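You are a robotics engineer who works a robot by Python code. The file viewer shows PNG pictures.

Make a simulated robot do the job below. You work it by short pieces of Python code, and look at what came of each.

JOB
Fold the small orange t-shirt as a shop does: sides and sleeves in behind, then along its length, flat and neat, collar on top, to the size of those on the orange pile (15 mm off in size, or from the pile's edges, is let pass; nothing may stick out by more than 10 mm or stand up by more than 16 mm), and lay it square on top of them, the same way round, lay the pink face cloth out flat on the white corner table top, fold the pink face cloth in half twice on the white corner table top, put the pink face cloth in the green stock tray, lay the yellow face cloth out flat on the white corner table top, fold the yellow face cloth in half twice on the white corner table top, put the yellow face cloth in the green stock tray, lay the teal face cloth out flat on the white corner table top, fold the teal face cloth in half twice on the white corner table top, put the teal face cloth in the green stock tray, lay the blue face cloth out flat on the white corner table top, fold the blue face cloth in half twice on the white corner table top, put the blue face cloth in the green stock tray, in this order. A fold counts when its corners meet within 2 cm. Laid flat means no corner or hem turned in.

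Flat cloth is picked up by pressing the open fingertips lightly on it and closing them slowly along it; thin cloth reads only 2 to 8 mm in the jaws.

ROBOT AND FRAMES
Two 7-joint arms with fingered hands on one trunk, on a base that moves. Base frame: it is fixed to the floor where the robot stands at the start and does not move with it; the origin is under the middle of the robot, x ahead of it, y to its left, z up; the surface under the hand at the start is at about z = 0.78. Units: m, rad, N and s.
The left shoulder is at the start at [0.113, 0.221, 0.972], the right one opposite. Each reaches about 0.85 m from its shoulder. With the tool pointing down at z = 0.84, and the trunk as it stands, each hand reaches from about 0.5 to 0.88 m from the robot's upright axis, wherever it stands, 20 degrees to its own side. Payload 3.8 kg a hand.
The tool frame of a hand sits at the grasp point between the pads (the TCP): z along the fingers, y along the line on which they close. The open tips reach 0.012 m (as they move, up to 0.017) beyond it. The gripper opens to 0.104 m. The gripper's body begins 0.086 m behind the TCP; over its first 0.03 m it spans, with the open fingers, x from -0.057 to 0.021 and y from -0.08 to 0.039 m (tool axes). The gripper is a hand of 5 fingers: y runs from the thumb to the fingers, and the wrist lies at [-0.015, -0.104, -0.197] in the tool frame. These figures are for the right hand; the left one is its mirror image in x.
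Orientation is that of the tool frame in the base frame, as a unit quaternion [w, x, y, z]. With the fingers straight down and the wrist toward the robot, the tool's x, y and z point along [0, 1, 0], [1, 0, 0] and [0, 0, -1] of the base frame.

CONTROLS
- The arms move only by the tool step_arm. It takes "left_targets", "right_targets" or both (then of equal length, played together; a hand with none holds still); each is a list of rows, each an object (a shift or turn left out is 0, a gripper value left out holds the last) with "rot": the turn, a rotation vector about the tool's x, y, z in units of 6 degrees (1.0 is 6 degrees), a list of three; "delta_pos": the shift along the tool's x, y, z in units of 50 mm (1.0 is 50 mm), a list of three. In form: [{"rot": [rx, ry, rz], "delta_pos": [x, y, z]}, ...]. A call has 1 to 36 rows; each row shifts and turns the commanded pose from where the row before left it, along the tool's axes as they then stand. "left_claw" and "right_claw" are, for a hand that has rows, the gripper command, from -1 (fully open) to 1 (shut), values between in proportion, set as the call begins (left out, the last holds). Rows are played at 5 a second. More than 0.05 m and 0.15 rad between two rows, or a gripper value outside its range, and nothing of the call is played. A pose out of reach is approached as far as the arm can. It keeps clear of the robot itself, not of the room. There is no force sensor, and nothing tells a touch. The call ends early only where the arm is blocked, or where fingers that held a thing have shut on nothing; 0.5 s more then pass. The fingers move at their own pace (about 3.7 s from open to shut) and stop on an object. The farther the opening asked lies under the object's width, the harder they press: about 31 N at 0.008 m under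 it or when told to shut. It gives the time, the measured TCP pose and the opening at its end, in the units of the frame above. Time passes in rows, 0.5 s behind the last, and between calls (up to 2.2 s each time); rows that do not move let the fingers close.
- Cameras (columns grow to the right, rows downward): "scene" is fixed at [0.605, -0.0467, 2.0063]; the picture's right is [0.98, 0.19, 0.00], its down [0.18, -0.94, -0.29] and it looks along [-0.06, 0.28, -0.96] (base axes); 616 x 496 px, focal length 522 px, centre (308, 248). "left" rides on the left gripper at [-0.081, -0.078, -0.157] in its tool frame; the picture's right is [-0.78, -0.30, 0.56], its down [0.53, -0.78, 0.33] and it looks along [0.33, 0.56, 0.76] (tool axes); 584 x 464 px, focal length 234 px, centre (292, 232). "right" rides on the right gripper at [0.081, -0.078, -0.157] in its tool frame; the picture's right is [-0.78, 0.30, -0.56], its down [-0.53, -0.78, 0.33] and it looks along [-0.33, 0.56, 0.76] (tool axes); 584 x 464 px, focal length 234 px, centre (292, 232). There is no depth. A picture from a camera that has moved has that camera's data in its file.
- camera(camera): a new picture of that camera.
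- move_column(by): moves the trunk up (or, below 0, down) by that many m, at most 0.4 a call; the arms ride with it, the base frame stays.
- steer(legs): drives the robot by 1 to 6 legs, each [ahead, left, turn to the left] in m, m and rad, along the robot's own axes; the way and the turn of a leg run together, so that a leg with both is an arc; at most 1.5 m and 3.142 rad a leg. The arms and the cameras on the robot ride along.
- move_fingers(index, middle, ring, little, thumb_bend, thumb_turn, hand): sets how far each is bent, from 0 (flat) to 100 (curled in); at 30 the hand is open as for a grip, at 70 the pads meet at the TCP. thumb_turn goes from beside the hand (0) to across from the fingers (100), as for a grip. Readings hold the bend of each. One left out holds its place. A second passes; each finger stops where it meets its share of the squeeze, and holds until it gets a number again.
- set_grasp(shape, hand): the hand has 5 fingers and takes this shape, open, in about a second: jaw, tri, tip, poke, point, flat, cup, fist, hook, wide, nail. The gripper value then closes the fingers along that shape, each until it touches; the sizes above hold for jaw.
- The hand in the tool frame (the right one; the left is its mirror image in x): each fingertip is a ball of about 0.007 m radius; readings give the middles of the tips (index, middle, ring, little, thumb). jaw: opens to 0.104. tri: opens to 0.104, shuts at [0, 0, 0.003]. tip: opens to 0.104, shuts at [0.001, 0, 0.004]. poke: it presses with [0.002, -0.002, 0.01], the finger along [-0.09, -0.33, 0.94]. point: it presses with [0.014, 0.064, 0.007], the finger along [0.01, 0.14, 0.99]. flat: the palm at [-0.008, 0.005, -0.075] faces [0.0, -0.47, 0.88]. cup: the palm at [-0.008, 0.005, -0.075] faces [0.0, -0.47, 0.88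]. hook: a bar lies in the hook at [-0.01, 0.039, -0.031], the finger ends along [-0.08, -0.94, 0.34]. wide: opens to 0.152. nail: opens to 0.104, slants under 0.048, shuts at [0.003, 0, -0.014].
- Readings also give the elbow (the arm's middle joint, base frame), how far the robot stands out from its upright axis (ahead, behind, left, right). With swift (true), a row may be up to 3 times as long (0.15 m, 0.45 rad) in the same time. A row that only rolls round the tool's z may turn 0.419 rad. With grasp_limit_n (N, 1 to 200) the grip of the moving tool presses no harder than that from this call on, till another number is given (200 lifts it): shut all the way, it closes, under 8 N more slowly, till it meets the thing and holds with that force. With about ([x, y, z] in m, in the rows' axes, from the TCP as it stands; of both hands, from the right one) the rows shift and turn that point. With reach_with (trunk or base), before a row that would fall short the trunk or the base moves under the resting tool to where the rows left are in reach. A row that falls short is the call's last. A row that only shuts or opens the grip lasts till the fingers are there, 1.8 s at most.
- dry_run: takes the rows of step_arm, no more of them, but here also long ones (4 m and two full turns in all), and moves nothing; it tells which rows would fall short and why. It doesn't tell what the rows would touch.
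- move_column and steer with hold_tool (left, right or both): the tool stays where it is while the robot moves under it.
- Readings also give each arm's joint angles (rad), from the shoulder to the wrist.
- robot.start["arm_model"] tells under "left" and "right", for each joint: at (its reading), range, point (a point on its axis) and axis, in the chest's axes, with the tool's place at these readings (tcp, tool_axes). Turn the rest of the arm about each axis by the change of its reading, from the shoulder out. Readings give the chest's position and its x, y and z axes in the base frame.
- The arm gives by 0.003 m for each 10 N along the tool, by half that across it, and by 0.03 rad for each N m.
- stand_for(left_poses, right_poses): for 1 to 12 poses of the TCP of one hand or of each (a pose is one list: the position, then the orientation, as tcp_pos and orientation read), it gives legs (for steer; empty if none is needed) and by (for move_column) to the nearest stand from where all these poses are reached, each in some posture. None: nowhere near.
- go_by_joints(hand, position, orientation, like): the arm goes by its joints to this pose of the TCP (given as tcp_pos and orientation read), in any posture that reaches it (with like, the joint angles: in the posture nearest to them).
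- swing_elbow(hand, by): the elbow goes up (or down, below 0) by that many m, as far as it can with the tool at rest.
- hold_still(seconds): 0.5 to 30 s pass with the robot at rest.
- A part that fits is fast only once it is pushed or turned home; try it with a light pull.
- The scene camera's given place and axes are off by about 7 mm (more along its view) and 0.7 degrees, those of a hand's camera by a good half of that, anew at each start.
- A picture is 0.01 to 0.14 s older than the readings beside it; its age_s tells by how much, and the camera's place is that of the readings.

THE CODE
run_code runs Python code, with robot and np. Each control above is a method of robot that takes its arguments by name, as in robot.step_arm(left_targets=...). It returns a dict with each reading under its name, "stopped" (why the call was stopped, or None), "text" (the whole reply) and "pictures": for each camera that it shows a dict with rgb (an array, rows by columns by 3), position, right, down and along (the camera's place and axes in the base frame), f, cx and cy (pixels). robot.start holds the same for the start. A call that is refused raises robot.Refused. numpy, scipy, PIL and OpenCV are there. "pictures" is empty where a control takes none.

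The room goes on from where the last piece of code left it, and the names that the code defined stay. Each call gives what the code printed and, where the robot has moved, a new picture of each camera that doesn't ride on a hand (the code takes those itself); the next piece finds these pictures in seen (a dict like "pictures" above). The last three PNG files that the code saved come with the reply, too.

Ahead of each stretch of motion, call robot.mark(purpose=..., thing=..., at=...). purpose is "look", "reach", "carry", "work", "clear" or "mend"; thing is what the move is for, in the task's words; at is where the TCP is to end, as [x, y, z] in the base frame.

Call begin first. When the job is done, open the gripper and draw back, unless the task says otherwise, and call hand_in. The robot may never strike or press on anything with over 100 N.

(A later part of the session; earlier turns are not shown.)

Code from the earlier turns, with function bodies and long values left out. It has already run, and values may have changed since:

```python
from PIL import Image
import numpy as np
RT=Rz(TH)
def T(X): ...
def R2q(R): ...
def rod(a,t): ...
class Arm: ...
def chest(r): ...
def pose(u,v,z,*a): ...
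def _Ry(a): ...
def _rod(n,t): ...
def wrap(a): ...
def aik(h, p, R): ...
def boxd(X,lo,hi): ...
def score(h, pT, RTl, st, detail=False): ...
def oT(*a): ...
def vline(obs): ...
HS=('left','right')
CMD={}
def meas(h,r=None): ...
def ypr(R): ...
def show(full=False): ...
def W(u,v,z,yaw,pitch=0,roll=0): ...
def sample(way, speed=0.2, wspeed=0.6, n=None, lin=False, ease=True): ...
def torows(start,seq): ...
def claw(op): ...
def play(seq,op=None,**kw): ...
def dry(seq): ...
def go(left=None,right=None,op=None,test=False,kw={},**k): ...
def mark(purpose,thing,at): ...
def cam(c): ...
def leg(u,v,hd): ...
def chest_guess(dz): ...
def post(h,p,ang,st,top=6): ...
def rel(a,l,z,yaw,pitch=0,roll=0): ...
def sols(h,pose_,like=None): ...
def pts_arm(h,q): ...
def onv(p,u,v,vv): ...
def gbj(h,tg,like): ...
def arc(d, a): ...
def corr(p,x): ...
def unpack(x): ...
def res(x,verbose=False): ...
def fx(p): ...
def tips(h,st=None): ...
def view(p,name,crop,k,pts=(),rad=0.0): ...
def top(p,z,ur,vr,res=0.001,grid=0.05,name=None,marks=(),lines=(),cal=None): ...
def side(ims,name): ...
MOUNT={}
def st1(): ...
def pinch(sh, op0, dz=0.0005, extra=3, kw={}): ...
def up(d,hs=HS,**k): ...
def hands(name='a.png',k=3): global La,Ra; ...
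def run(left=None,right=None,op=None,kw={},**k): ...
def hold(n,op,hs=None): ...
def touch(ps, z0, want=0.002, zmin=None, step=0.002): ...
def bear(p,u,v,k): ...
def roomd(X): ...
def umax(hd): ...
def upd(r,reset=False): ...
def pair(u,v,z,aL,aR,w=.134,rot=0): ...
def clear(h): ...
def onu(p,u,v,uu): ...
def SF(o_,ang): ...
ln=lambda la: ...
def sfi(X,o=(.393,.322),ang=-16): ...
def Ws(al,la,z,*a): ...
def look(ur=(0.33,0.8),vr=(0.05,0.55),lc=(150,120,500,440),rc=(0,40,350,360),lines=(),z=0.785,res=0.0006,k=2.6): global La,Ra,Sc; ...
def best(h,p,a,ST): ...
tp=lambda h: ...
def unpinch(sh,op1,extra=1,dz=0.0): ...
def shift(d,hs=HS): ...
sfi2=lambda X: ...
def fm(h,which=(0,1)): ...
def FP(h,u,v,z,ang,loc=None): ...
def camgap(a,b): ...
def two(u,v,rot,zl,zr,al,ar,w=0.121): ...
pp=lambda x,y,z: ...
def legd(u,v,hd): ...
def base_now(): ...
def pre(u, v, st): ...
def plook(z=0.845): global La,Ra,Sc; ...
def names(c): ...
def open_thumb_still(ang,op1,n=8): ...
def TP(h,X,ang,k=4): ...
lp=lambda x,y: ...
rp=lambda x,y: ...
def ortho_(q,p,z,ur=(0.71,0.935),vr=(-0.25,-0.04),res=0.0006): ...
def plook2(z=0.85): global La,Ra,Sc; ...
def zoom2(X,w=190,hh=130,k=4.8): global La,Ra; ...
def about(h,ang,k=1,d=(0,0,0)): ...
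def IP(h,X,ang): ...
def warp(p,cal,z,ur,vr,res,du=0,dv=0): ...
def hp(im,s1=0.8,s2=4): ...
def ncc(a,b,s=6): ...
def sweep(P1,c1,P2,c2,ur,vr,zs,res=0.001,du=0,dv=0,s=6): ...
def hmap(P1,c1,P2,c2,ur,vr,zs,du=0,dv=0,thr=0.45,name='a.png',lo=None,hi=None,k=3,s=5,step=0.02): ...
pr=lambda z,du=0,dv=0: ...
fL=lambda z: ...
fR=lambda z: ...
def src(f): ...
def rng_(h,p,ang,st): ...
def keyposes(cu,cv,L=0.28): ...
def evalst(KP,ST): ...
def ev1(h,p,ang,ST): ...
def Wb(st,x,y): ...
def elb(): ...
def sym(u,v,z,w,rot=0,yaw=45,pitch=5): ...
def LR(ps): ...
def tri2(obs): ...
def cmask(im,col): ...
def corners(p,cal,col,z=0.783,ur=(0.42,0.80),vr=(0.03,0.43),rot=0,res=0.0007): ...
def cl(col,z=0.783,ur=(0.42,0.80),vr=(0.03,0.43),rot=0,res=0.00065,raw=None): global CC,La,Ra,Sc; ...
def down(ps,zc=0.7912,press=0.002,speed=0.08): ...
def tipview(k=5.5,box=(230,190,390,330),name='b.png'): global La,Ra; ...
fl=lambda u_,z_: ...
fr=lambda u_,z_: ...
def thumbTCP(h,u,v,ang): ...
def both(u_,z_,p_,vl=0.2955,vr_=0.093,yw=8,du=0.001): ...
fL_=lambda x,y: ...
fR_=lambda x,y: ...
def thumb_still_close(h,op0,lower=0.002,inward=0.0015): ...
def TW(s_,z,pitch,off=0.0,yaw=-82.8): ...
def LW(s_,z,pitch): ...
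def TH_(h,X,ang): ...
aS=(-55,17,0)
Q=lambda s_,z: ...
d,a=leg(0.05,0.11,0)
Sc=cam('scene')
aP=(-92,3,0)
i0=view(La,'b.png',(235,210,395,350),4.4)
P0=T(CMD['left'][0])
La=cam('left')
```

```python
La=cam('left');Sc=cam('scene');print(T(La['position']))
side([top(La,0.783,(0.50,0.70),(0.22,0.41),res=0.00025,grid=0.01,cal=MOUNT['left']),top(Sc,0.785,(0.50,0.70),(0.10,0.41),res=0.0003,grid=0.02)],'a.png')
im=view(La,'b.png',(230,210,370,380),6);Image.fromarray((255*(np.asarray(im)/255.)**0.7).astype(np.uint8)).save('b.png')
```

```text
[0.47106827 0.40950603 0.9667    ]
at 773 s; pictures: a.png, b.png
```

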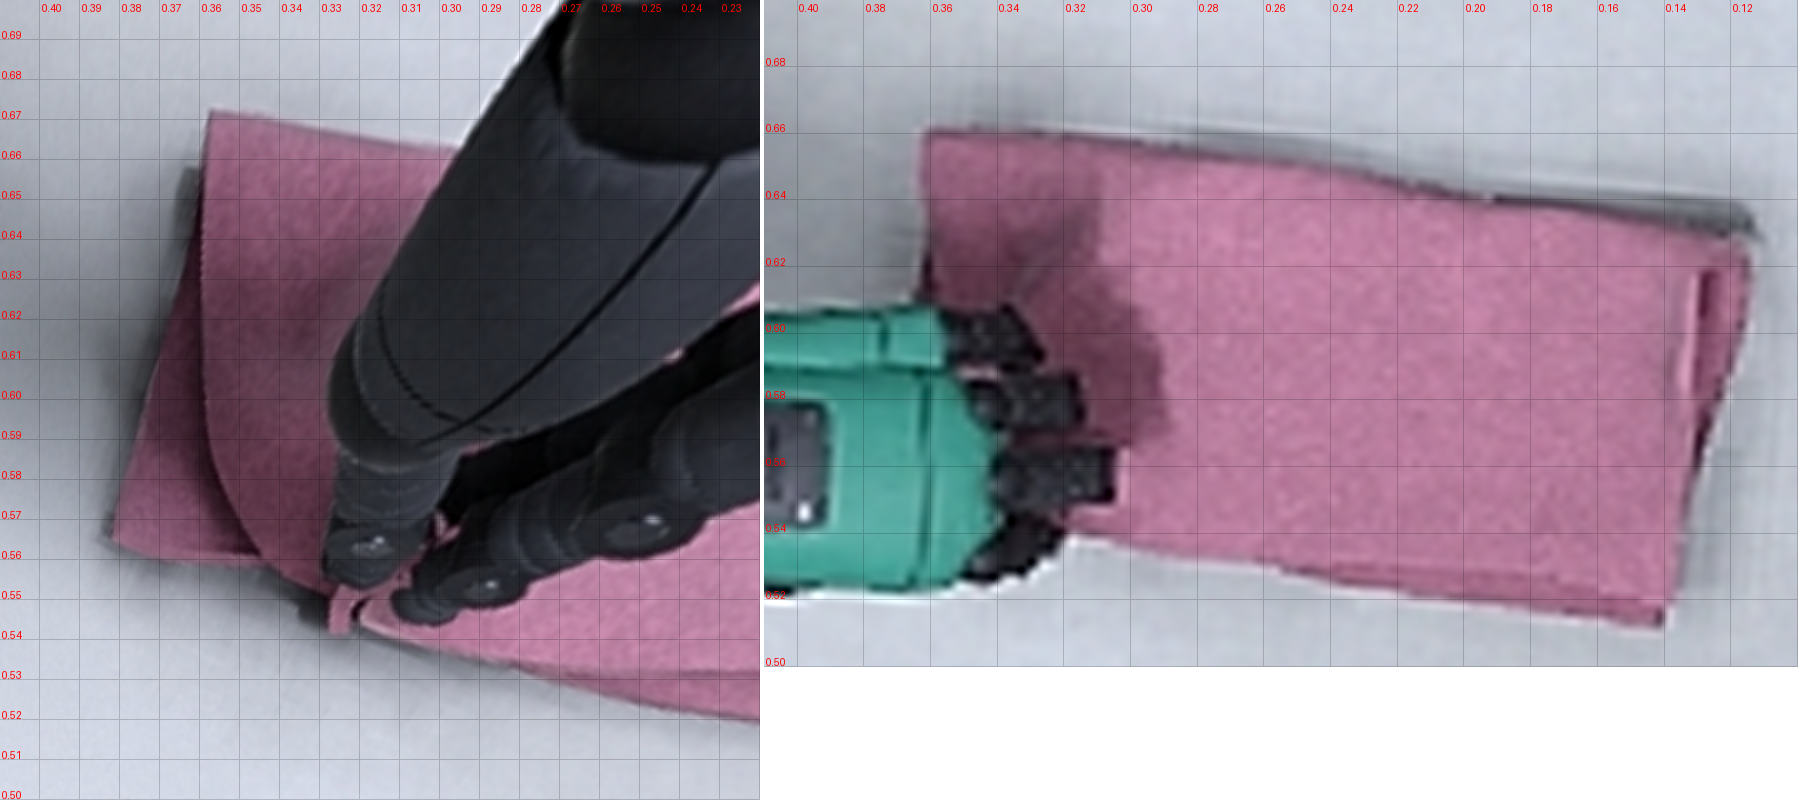

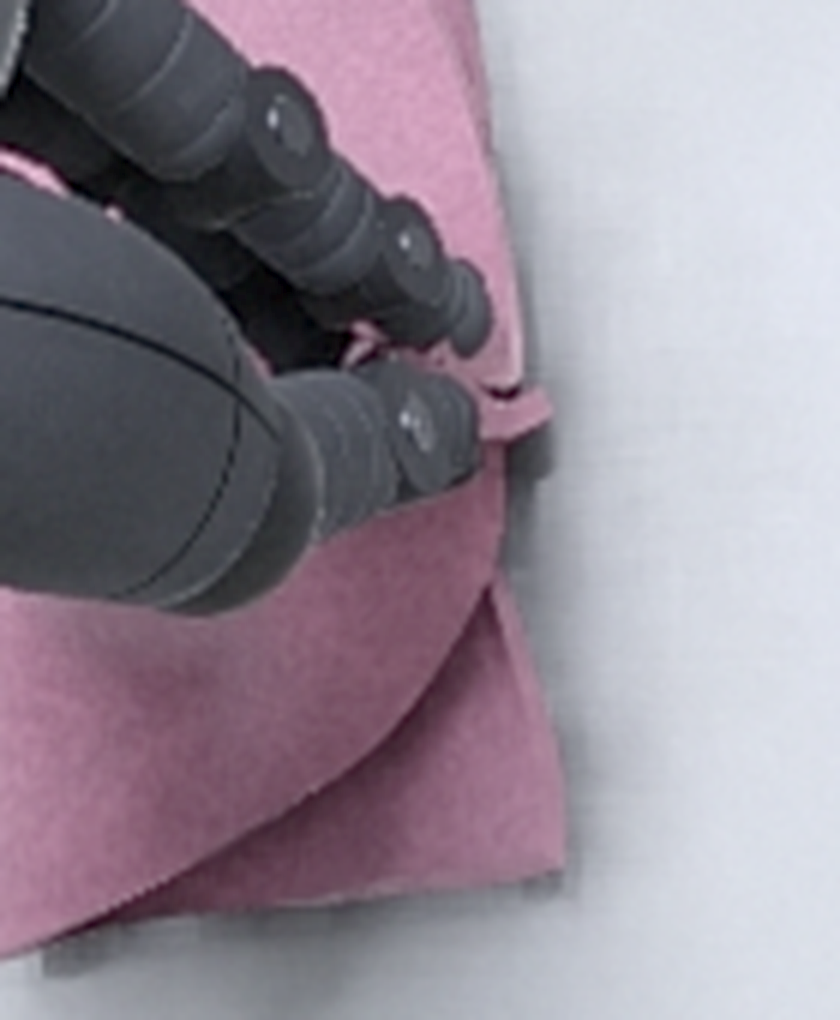

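```python
run(left=[W(0.575,0.322,0.84,*aP),W(0.615,0.322,0.858,*aP)],speed=0.06)
La=cam('left');Sc=cam('scene');print(T(La['position']))
side([top(La,0.783,(0.50,0.72),(0.20,0.41),res=0.00028,grid=0.01,cal=MOUNT['left']),top(Sc,0.785,(0.50,0.70),(0.10,0.41),res=0.0003,grid=0.02)],'a.png')
im=view(La,'b.png',(210,130,450,380),4);Image.fromarray((255*(np.asarray(im)/255.)**0.7).astype(np.uint8)).save('b.png')
```

```text
[0.53798415 0.41056194 1.0105    ]
at 775 s; pictures: scene, a.png, b.png
```

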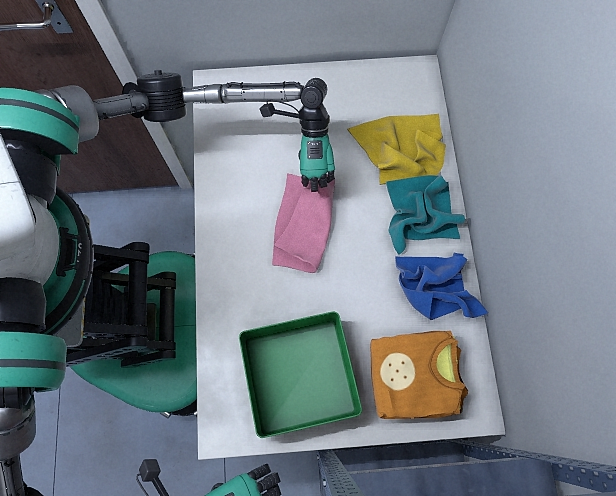

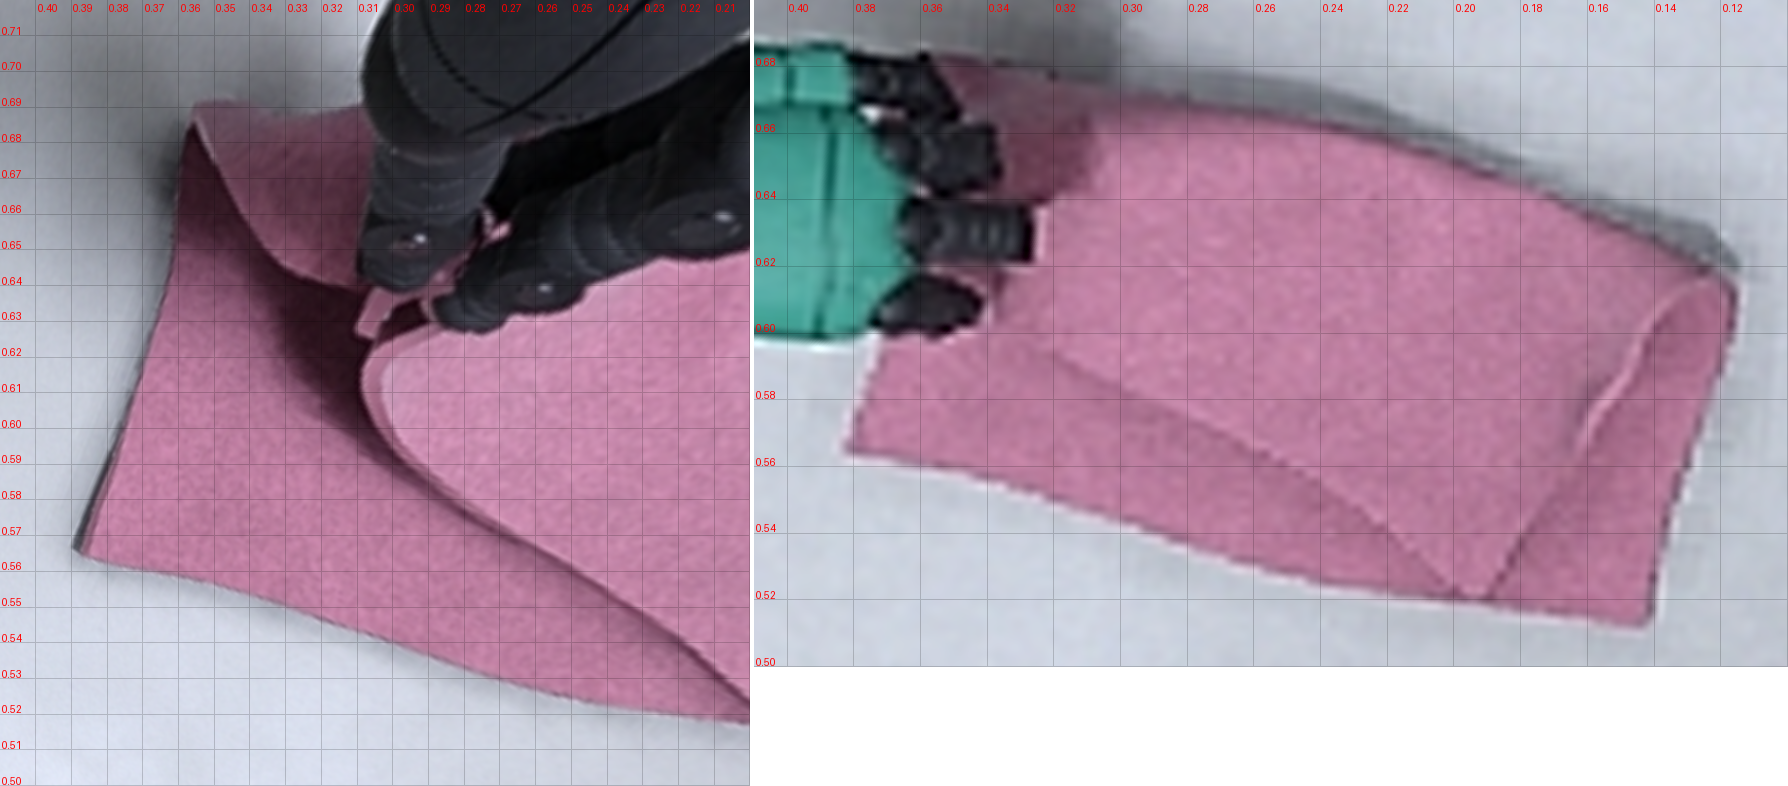

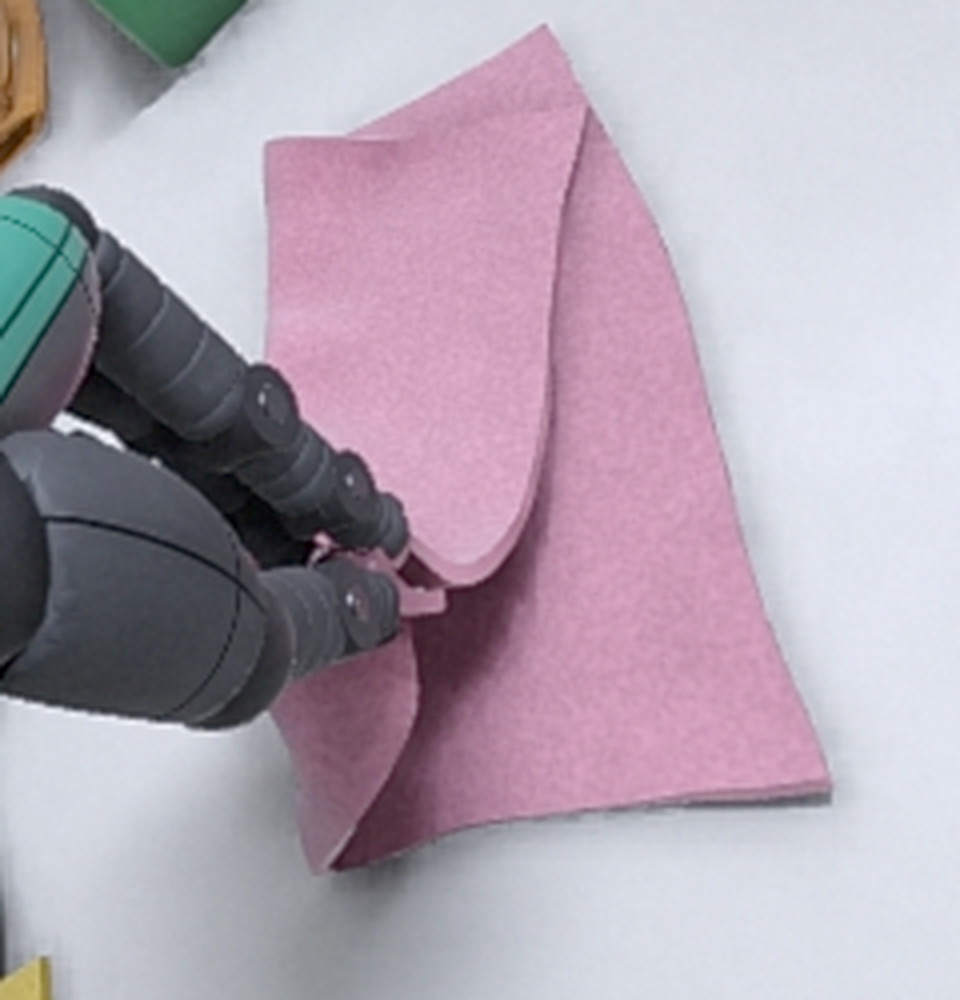

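```python
aR=(58,2,0)
mark('mend','pink face cloth',TP('right',(0.530,0.175,0.79),aR))
run(right=[W(0.49,-0.12,0.99,32,8,0),W(0.52,0.08,0.95,48,5,0),W(0.538,0.18,0.85,56,3,0),TP('right',(0.529,0.173,0.812),aR)],speed=0.22);st1();elb()
Ra=cam('right');La=cam('left');print(T(Ra['position']))
side([top(Ra,0.785,(0.49,0.66),(0.10,0.30),res=0.00025,grid=0.01,cal=MOUNT['right']),top(La,0.785,(0.49,0.66),(0.10,0.30),res=0.00025,grid=0.01,cal=MOUNT['left'])],'a.png')
im=view(Ra,'b.png',(150,170,370,380),4.5);print((tips('right')@RT).round(4))
```

```text
l cz 0.8580 err [ 0.6 -0.  -0.2] op 0.0 tipz [0.8532 0.8539 0.8536] b [69.0, 71.0, 72.0, 72.0, 70.0, 100.0] | r cz 0.8162 err [0.3 0.7 0.6] op 0.0415 tipz [0.8136 0.8132 0.8126] b [54.0, 55.0, 55.0, 55.0, 53.0, 100.0]
l elbow [0.308 0.472 1.023] r elbow [ 0.296 -0.162  0.964]
[0.43126312 0.17055288 0.9699    ]
[[0.5535 0.2231 0.8136]
 [0.5677 0.2142 0.8132]
 [0.5832 0.2062 0.8179]
 [0.595  0.1989 0.8298]
 [0.5293 0.1737 0.8126]]
at 779 s; pictures: scene, a.png, b.png
```

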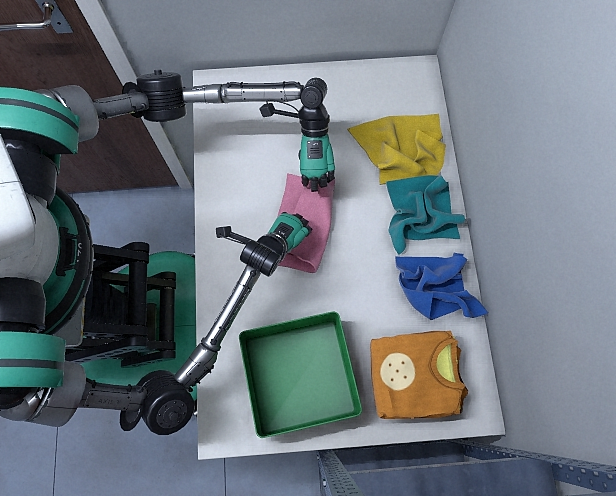

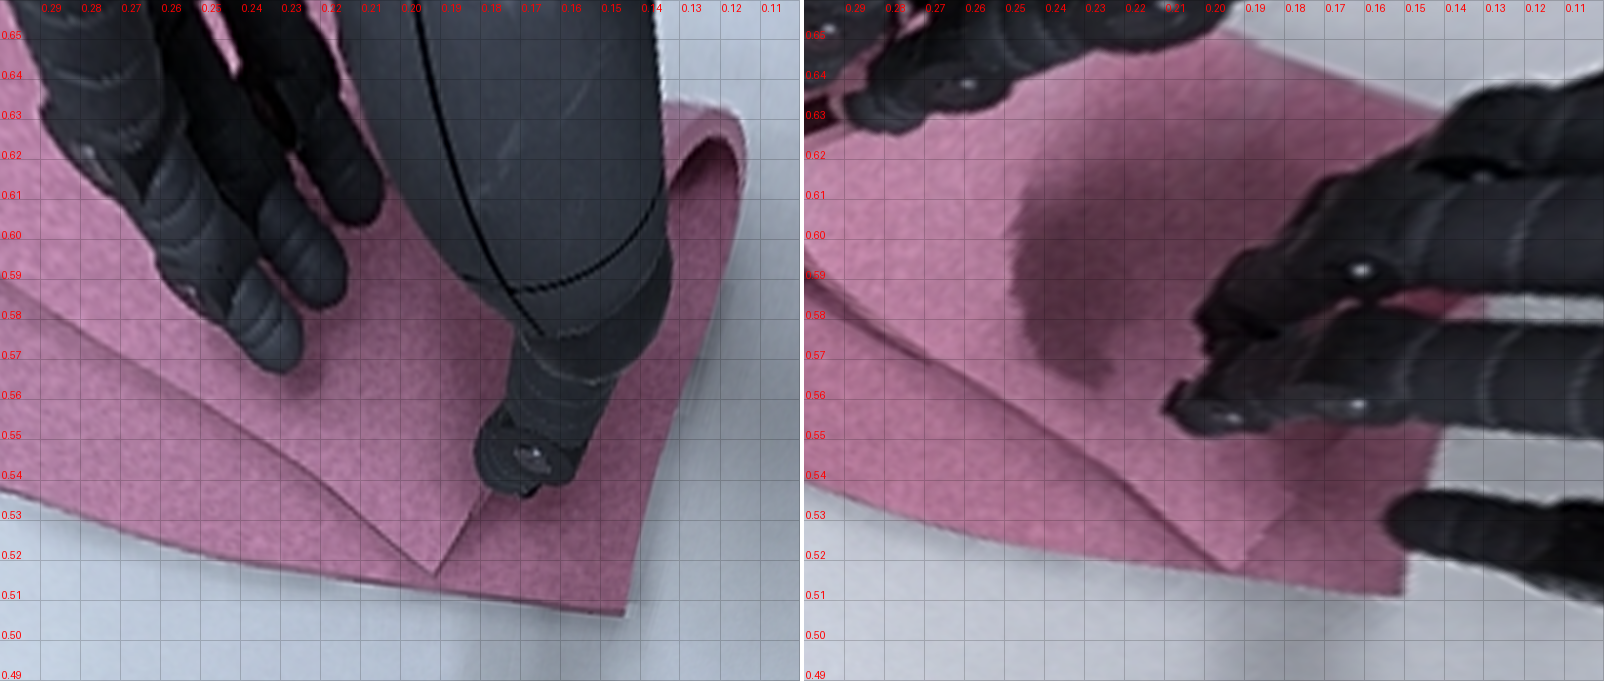

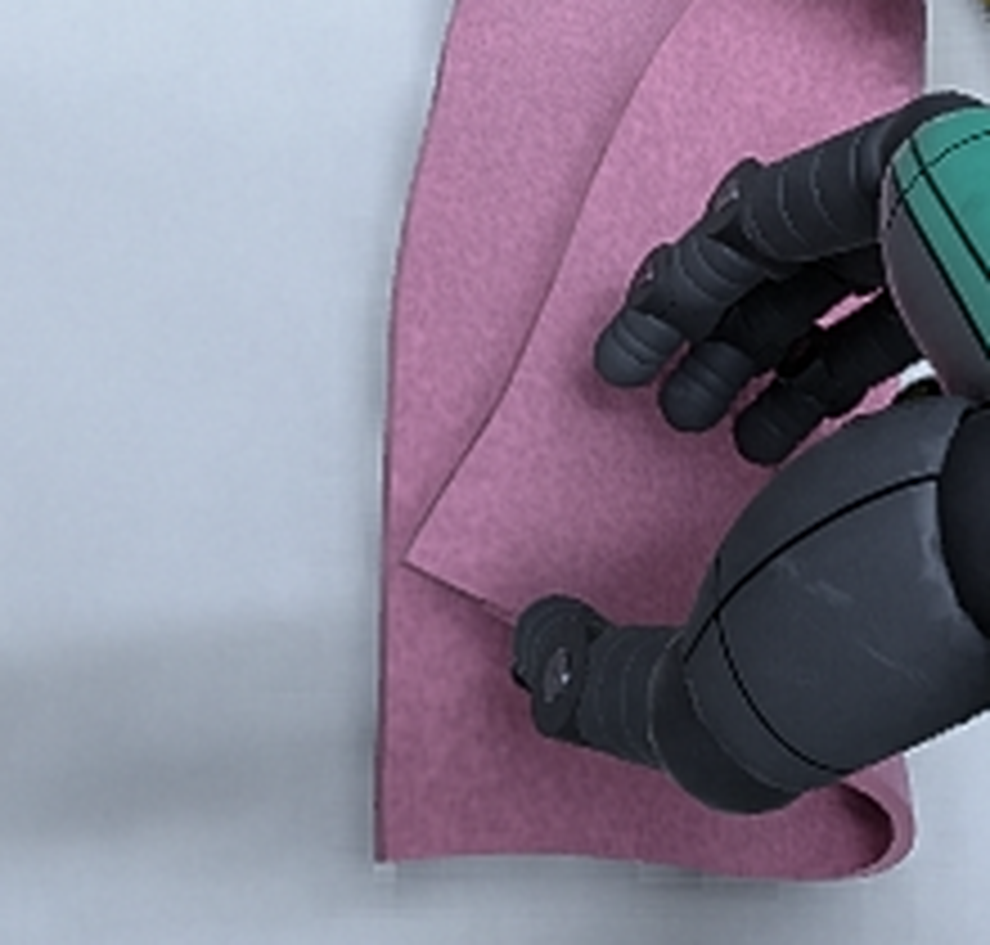

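```python
aR=(58,0,0);ERR={h:meas(h)[0]-CMD[h][0] for h in HS}
run(right=[TH_('right',(0.5285,0.173,0.799),aR),TH_('right',(0.5285,0.173,0.7897),aR)],speed=0.04);st1();print((tips('right')@RT).round(4))
pinch({'right':1},0.041,dz=0.0,kw=dict(grasp_limit_n=15));st1();print((tips('right')@RT).round(4));PR=T(CMD['right'][0]);print(PR)
Ra=cam('right');i0=view(Ra,'b.png',(170,210,350,370),4.5)
run(**shift([[0.0,0.0,0.022]],('right',)),speed=0.05)
Ra=cam('right');side([i0,view(Ra,'b.png',(170,210,350,370),4.5)],'b.png')
```

```text
l cz 0.8580 err [ 0.5 -0.1 -0.1] op 0.0 tipz [0.8533 0.8541 0.8537] b [69.0, 71.0, 72.0, 72.0, 70.0, 100.0] | r cz 0.7923 err [0.7 0.3 1.7] op 0.0417 tipz [0.7899 0.7919 0.7907] b [55.0, 55.0, 55.0, 55.0, 53.0, 100.0]
[[0.553  0.2221 0.7899]
 [0.5675 0.2134 0.7919]
 [0.5828 0.2054 0.7943]
 [0.5948 0.1984 0.8063]
 [0.5289 0.1726 0.7907]]
l cz 0.8580 err [ 0.4 -0.2 -0.4] op 0.0 tipz [0.853  0.8538 0.8534] b [69.0, 71.0, 72.0, 72.0, 70.0, 100.0] | r cz 0.7923 err [1.6 0.7 2.1] op 0.0 tipz [0.7898 0.7889 0.7897] b [67.0, 70.0, 72.0, 72.0, 70.0, 100.0]
[[0.5524 0.2198 0.7898]
 [0.5662 0.2108 0.7889]
 [0.5786 0.1967 0.7932]
 [0.5929 0.191  0.8072]
 [0.5471 0.2025 0.7897]]
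[0.55339999 0.21175298 0.79226826]
at 784 s; pictures: scene, b.png
```

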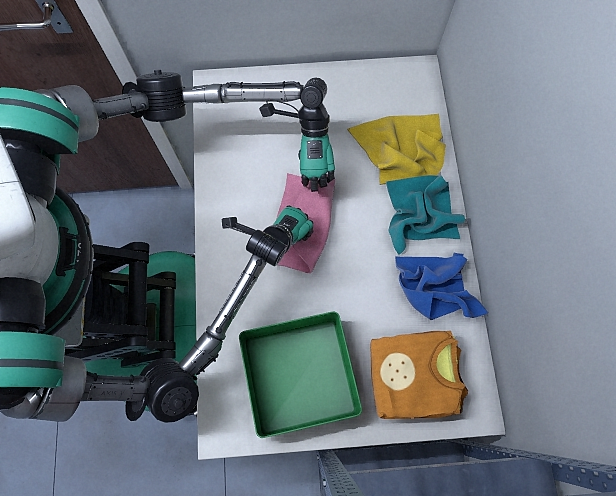

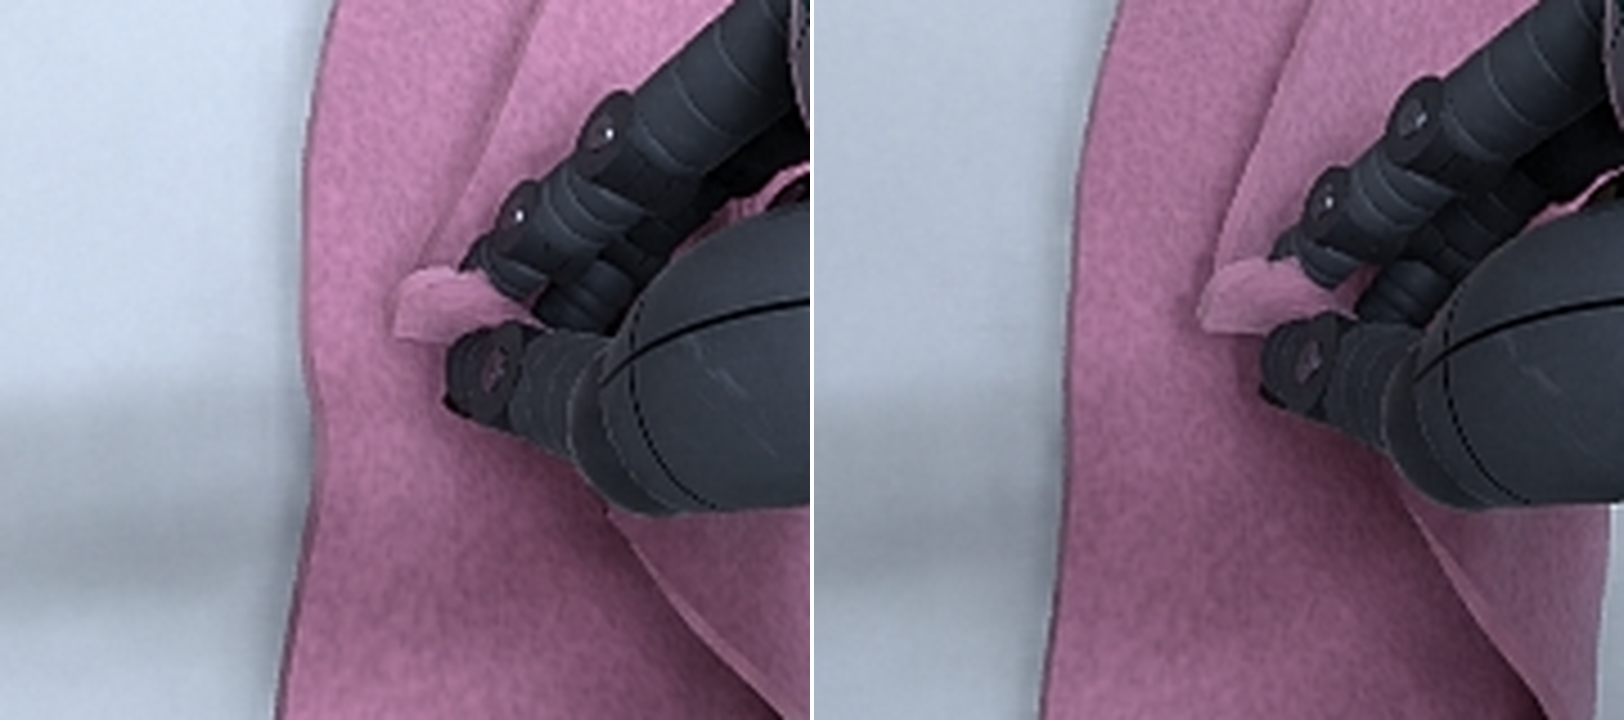

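```python
Lw=[W(0.612,0.316,0.852,-96,2,0),W(0.585,0.314,0.828,-98,2,0),W(0.5615,0.313,0.804,-99,2,0)]
Rw=[W(0.566,0.180,0.842,72,2,0),W(0.550,0.176,0.825,78,2,0),W(0.534,0.178,0.805,80,2,0)]
mark('mend','pink face cloth',Lw[-1])
run(left=Lw,right=Rw,speed=0.06);st1();elb()
cl('pink',ur=(0.47,0.72),vr=(0.08,0.42),res=0.00055)
side([view(La,'b.png',(210,150,450,380),3.6),view(Ra,'b.png',(134,150,374,380),3.6)],'b.png')
```

```text
l cz 0.8040 err [ 0.3  0.4 -0.3] op 0.0 tipz [0.8001 0.7998 0.7993] b [69.0, 71.0, 72.0, 72.0, 70.0, 100.0] | r cz 0.8050 err [ 0.9 -0.1  0.5] op 0.0 tipz [0.8009 0.8024 0.8007] b [67.0, 70.0, 72.0, 72.0, 70.0, 100.0]
l elbow [0.27  0.488 0.994] r elbow [ 0.301 -0.17   0.97 ]
L nl,nr,fr,fl [[0.564, 0.386], [0.507, 0.149], [0.592, 0.144], [0.657, 0.359]]
R nl,nr,fr,fl [[0.564, 0.385], [0.503, 0.145], [0.622, 0.111], [0.58, 0.379]]
S nl,nr,fr,fl [[0.548, 0.318], [0.568, 0.124], [0.608, 0.111], [0.668, 0.357]]
at 787 s; pictures: scene, a.png, b.png
```

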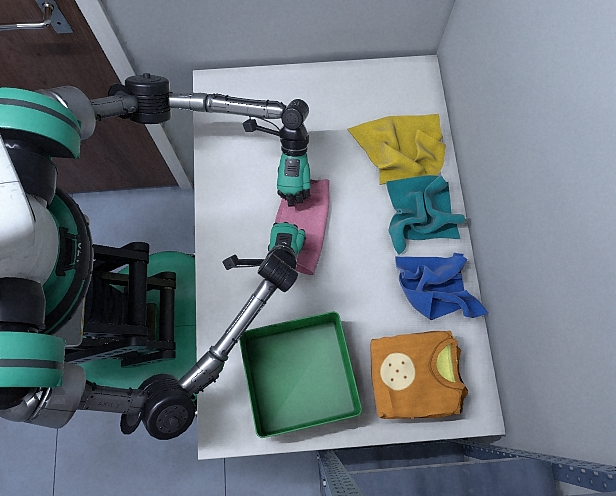

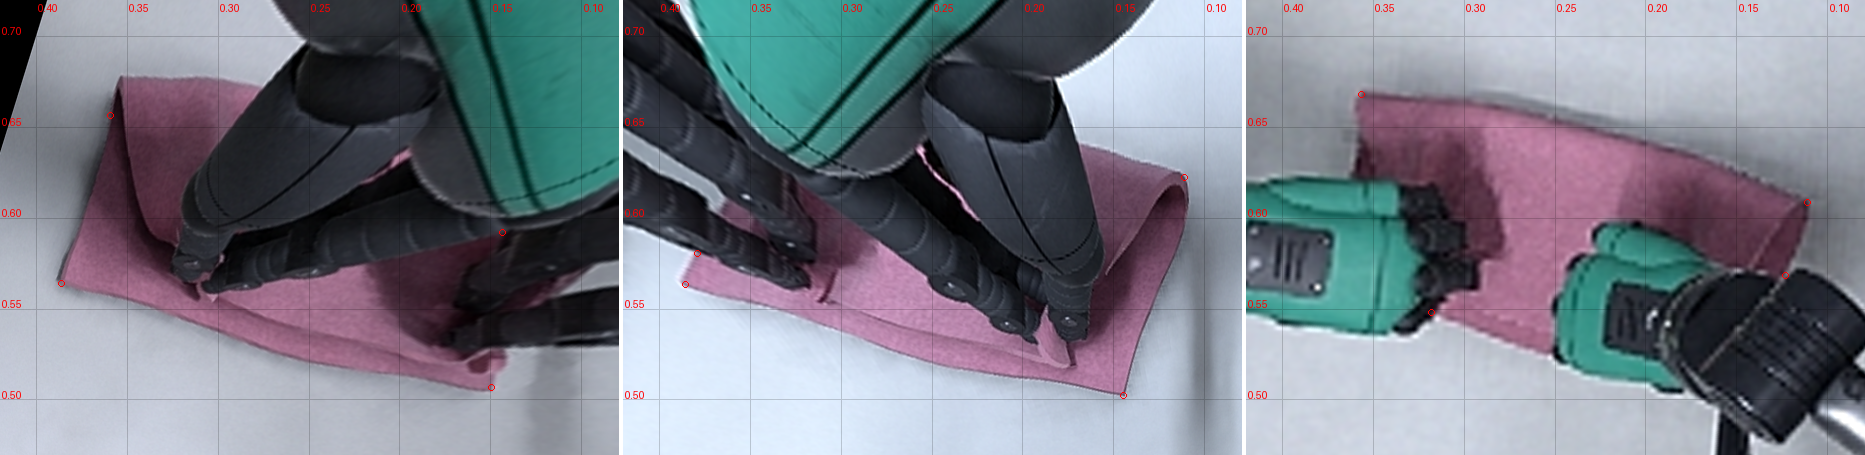

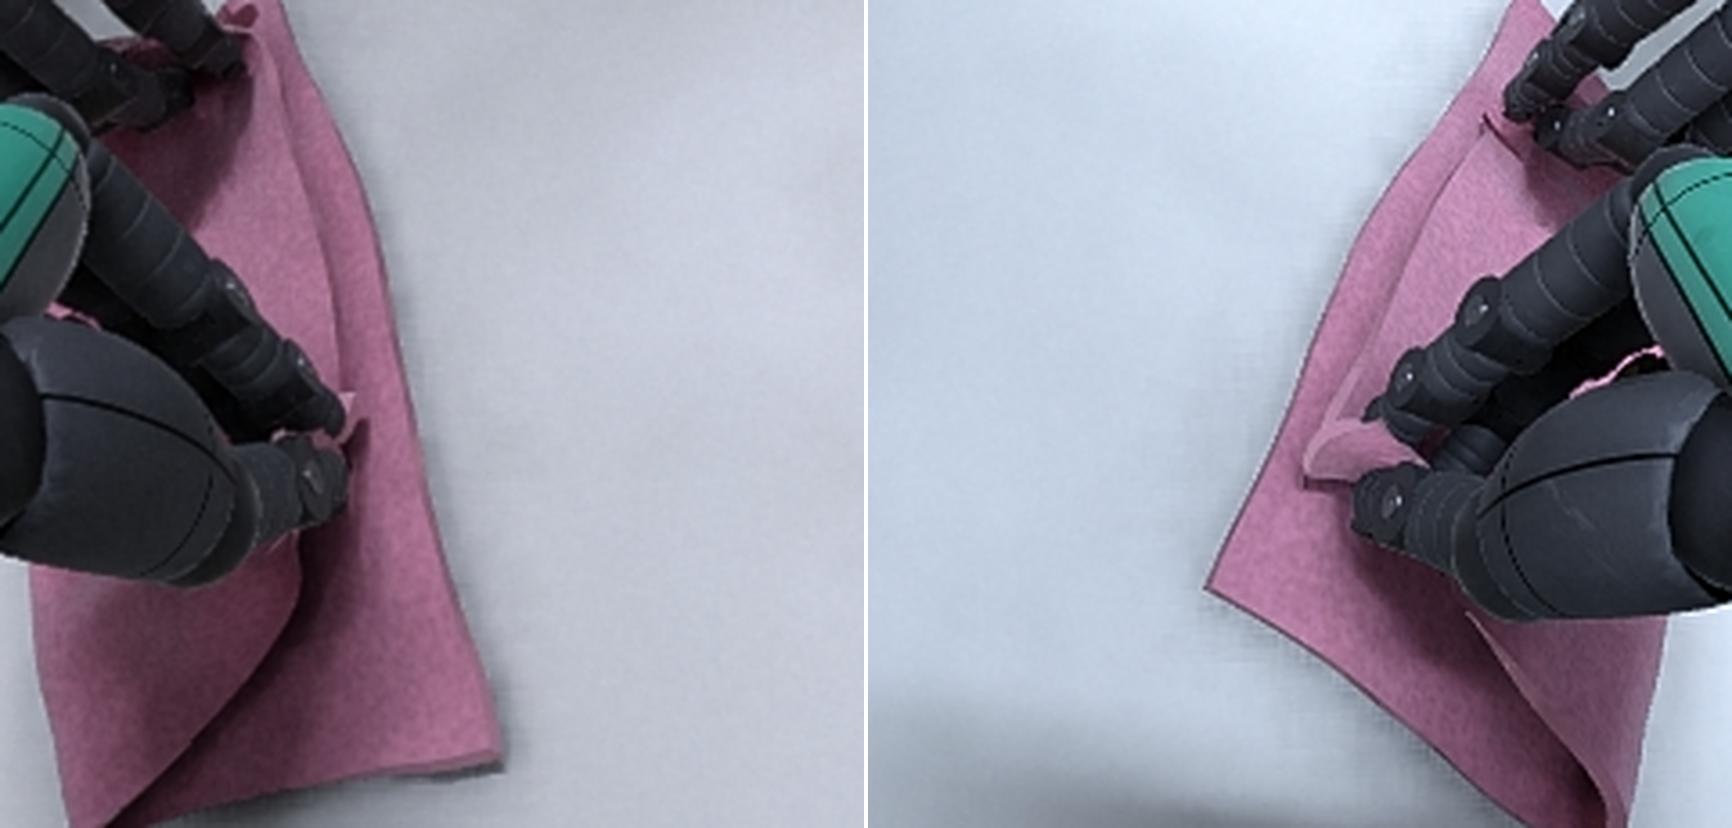

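```python
import inspect
st1()
Sc=cam('scene');La=cam('left');Ra=cam('right')
o=[top(La,0.787,(0.46,0.72),(0.08,0.42),res=0.0006,grid=0.02,cal=MOUNT['left']),top(Ra,0.787,(0.46,0.72),(0.08,0.42),res=0.0006,grid=0.02,cal=MOUNT['right']),top(Sc,0.787,(0.46,0.72),(0.08,0.42),res=0.0006,grid=0.02)]
side(o,'a.png')
side([view(La,'b.png',(120,100,470,400),2.7),view(Ra,'b.png',(114,100,464,400),2.7)],'b.png')
view(Sc,'c.png',(0,0,616,496),2)
```

```text
l cz 0.8040 err [ 0.3  0.4 -0.3] op 0.0 tipz [0.8001 0.7998 0.7993] b [69.0, 71.0, 72.0, 72.0, 70.0, 100.0] | r cz 0.8050 err [ 0.9 -0.1  0.5] op 0.0 tipz [0.8009 0.8024 0.8007] b [67.0, 70.0, 72.0, 72.0, 70.0, 100.0]
at 787 s; pictures: a.png, b.png, c.png
```

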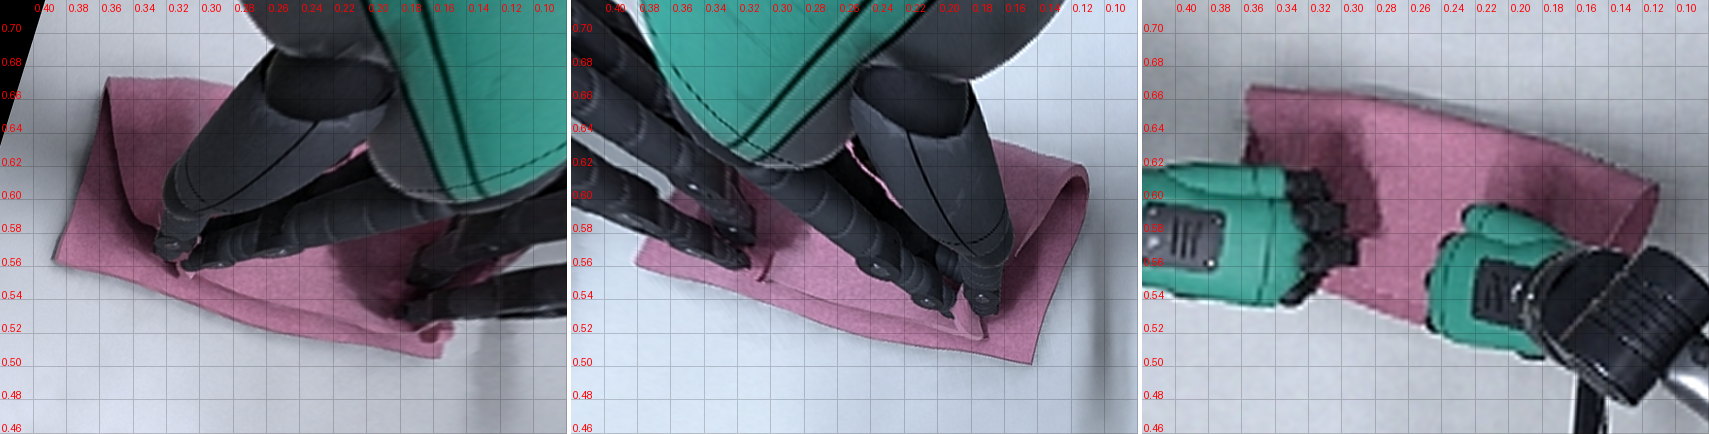

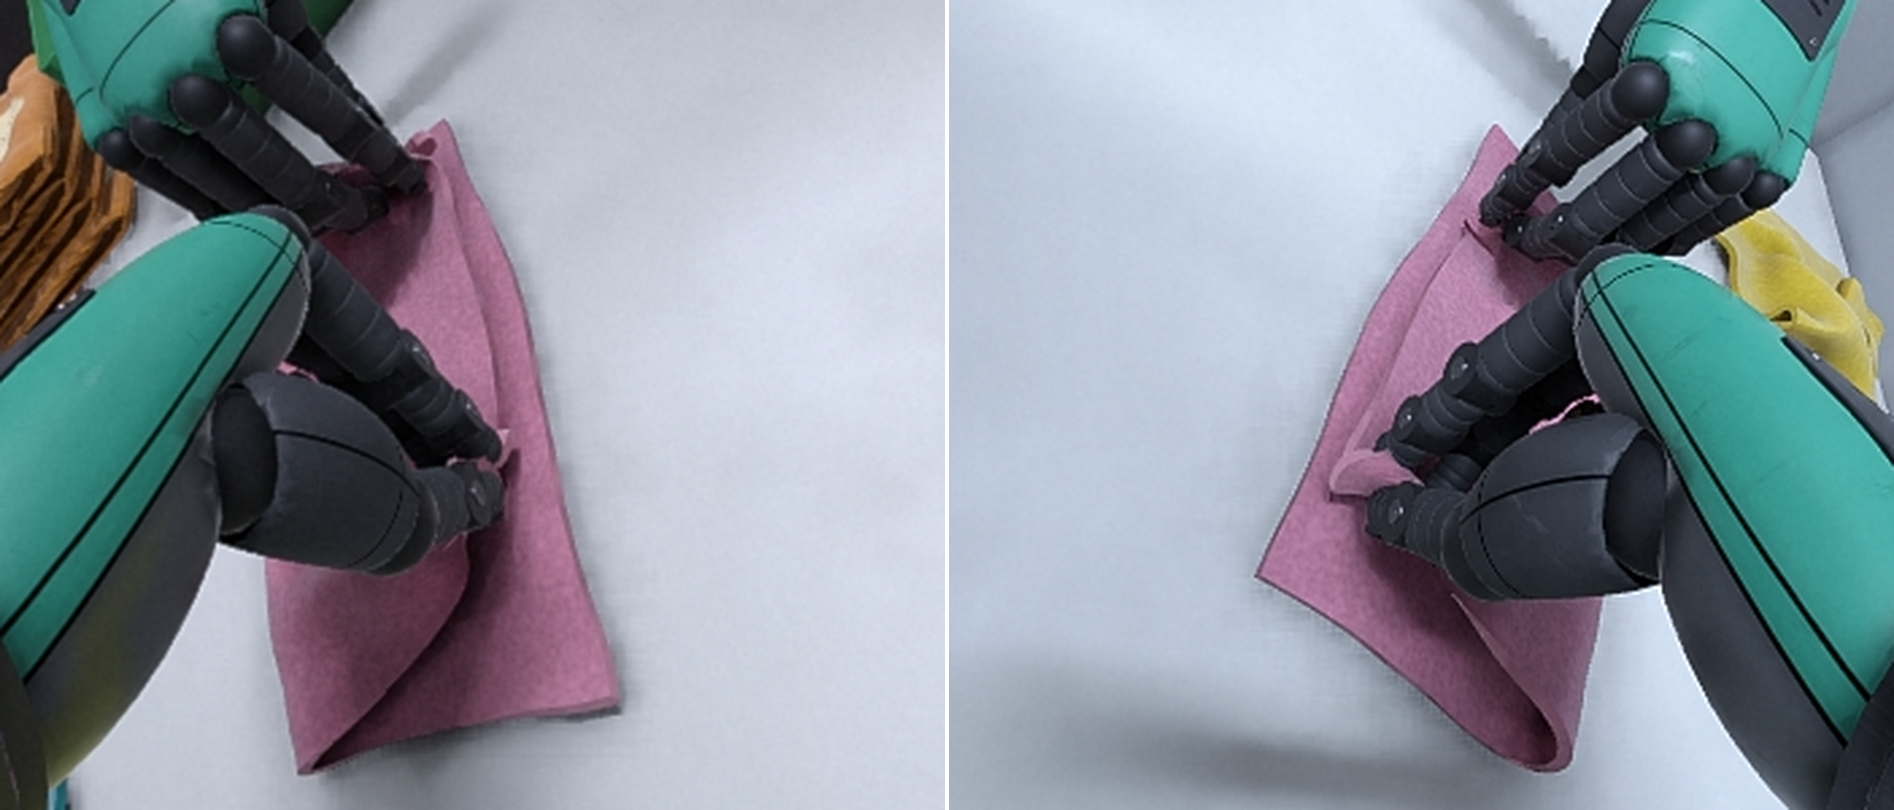

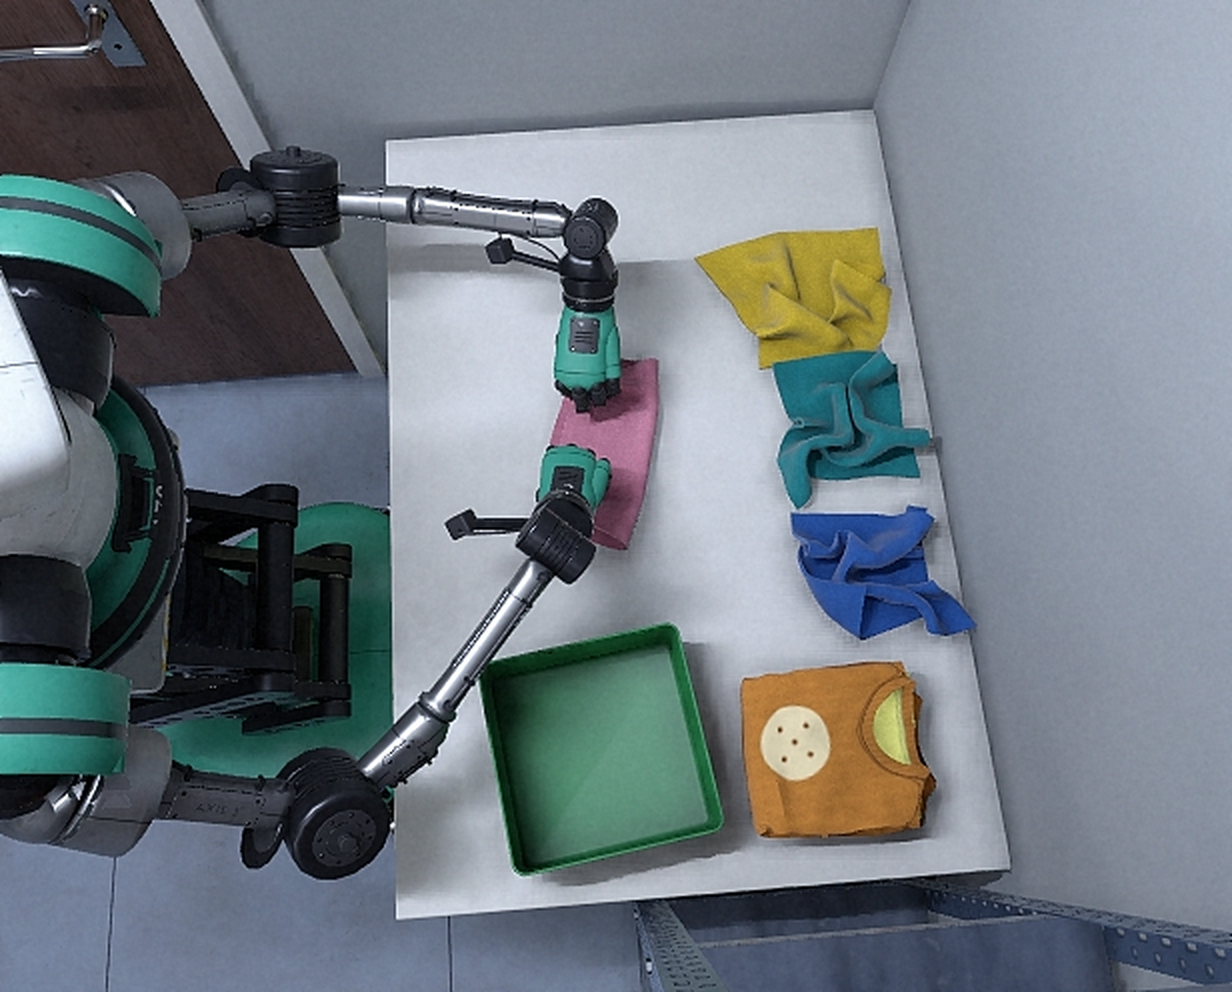

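```python
mark('work','pink face cloth',W(0.556,0.314,0.803,-99,2,0))
run(**shift([[-0.006,0.001,-0.001]]),speed=0.04)
unpinch({'left':1,'right':1},0.045)
st1()
Sc=cam('scene');La=cam('left');Ra=cam('right')
o=[top(La,0.787,(0.46,0.72),(0.08,0.42),res=0.0006,grid=0.02,cal=MOUNT['left']),top(Ra,0.787,(0.46,0.72),(0.08,0.42),res=0.0006,grid=0.02,cal=MOUNT['right']),top(Sc,0.787,(0.46,0.72),(0.08,0.42),res=0.0006,grid=0.02)]
side(o,'a.png')
side([view(La,'b.png',(120,100,470,400),2.7),view(Ra,'b.png',(114,100,464,400),2.7)],'b.png')
```

```text
l cz 0.8030 err [ 0.4  0.4 -1. ] op 0.0451 tipz [0.7986 0.799  0.798 ] b [53.0, 53.0, 53.0, 53.0, 52.0, 100.0] | r cz 0.8040 err [1.1 0.5 0.4] op 0.0444 tipz [0.8013 0.8007 0.8004] b [53.0, 52.0, 53.0, 53.0, 53.0, 100.0]
at 789 s; pictures: scene, a.png, b.png
```

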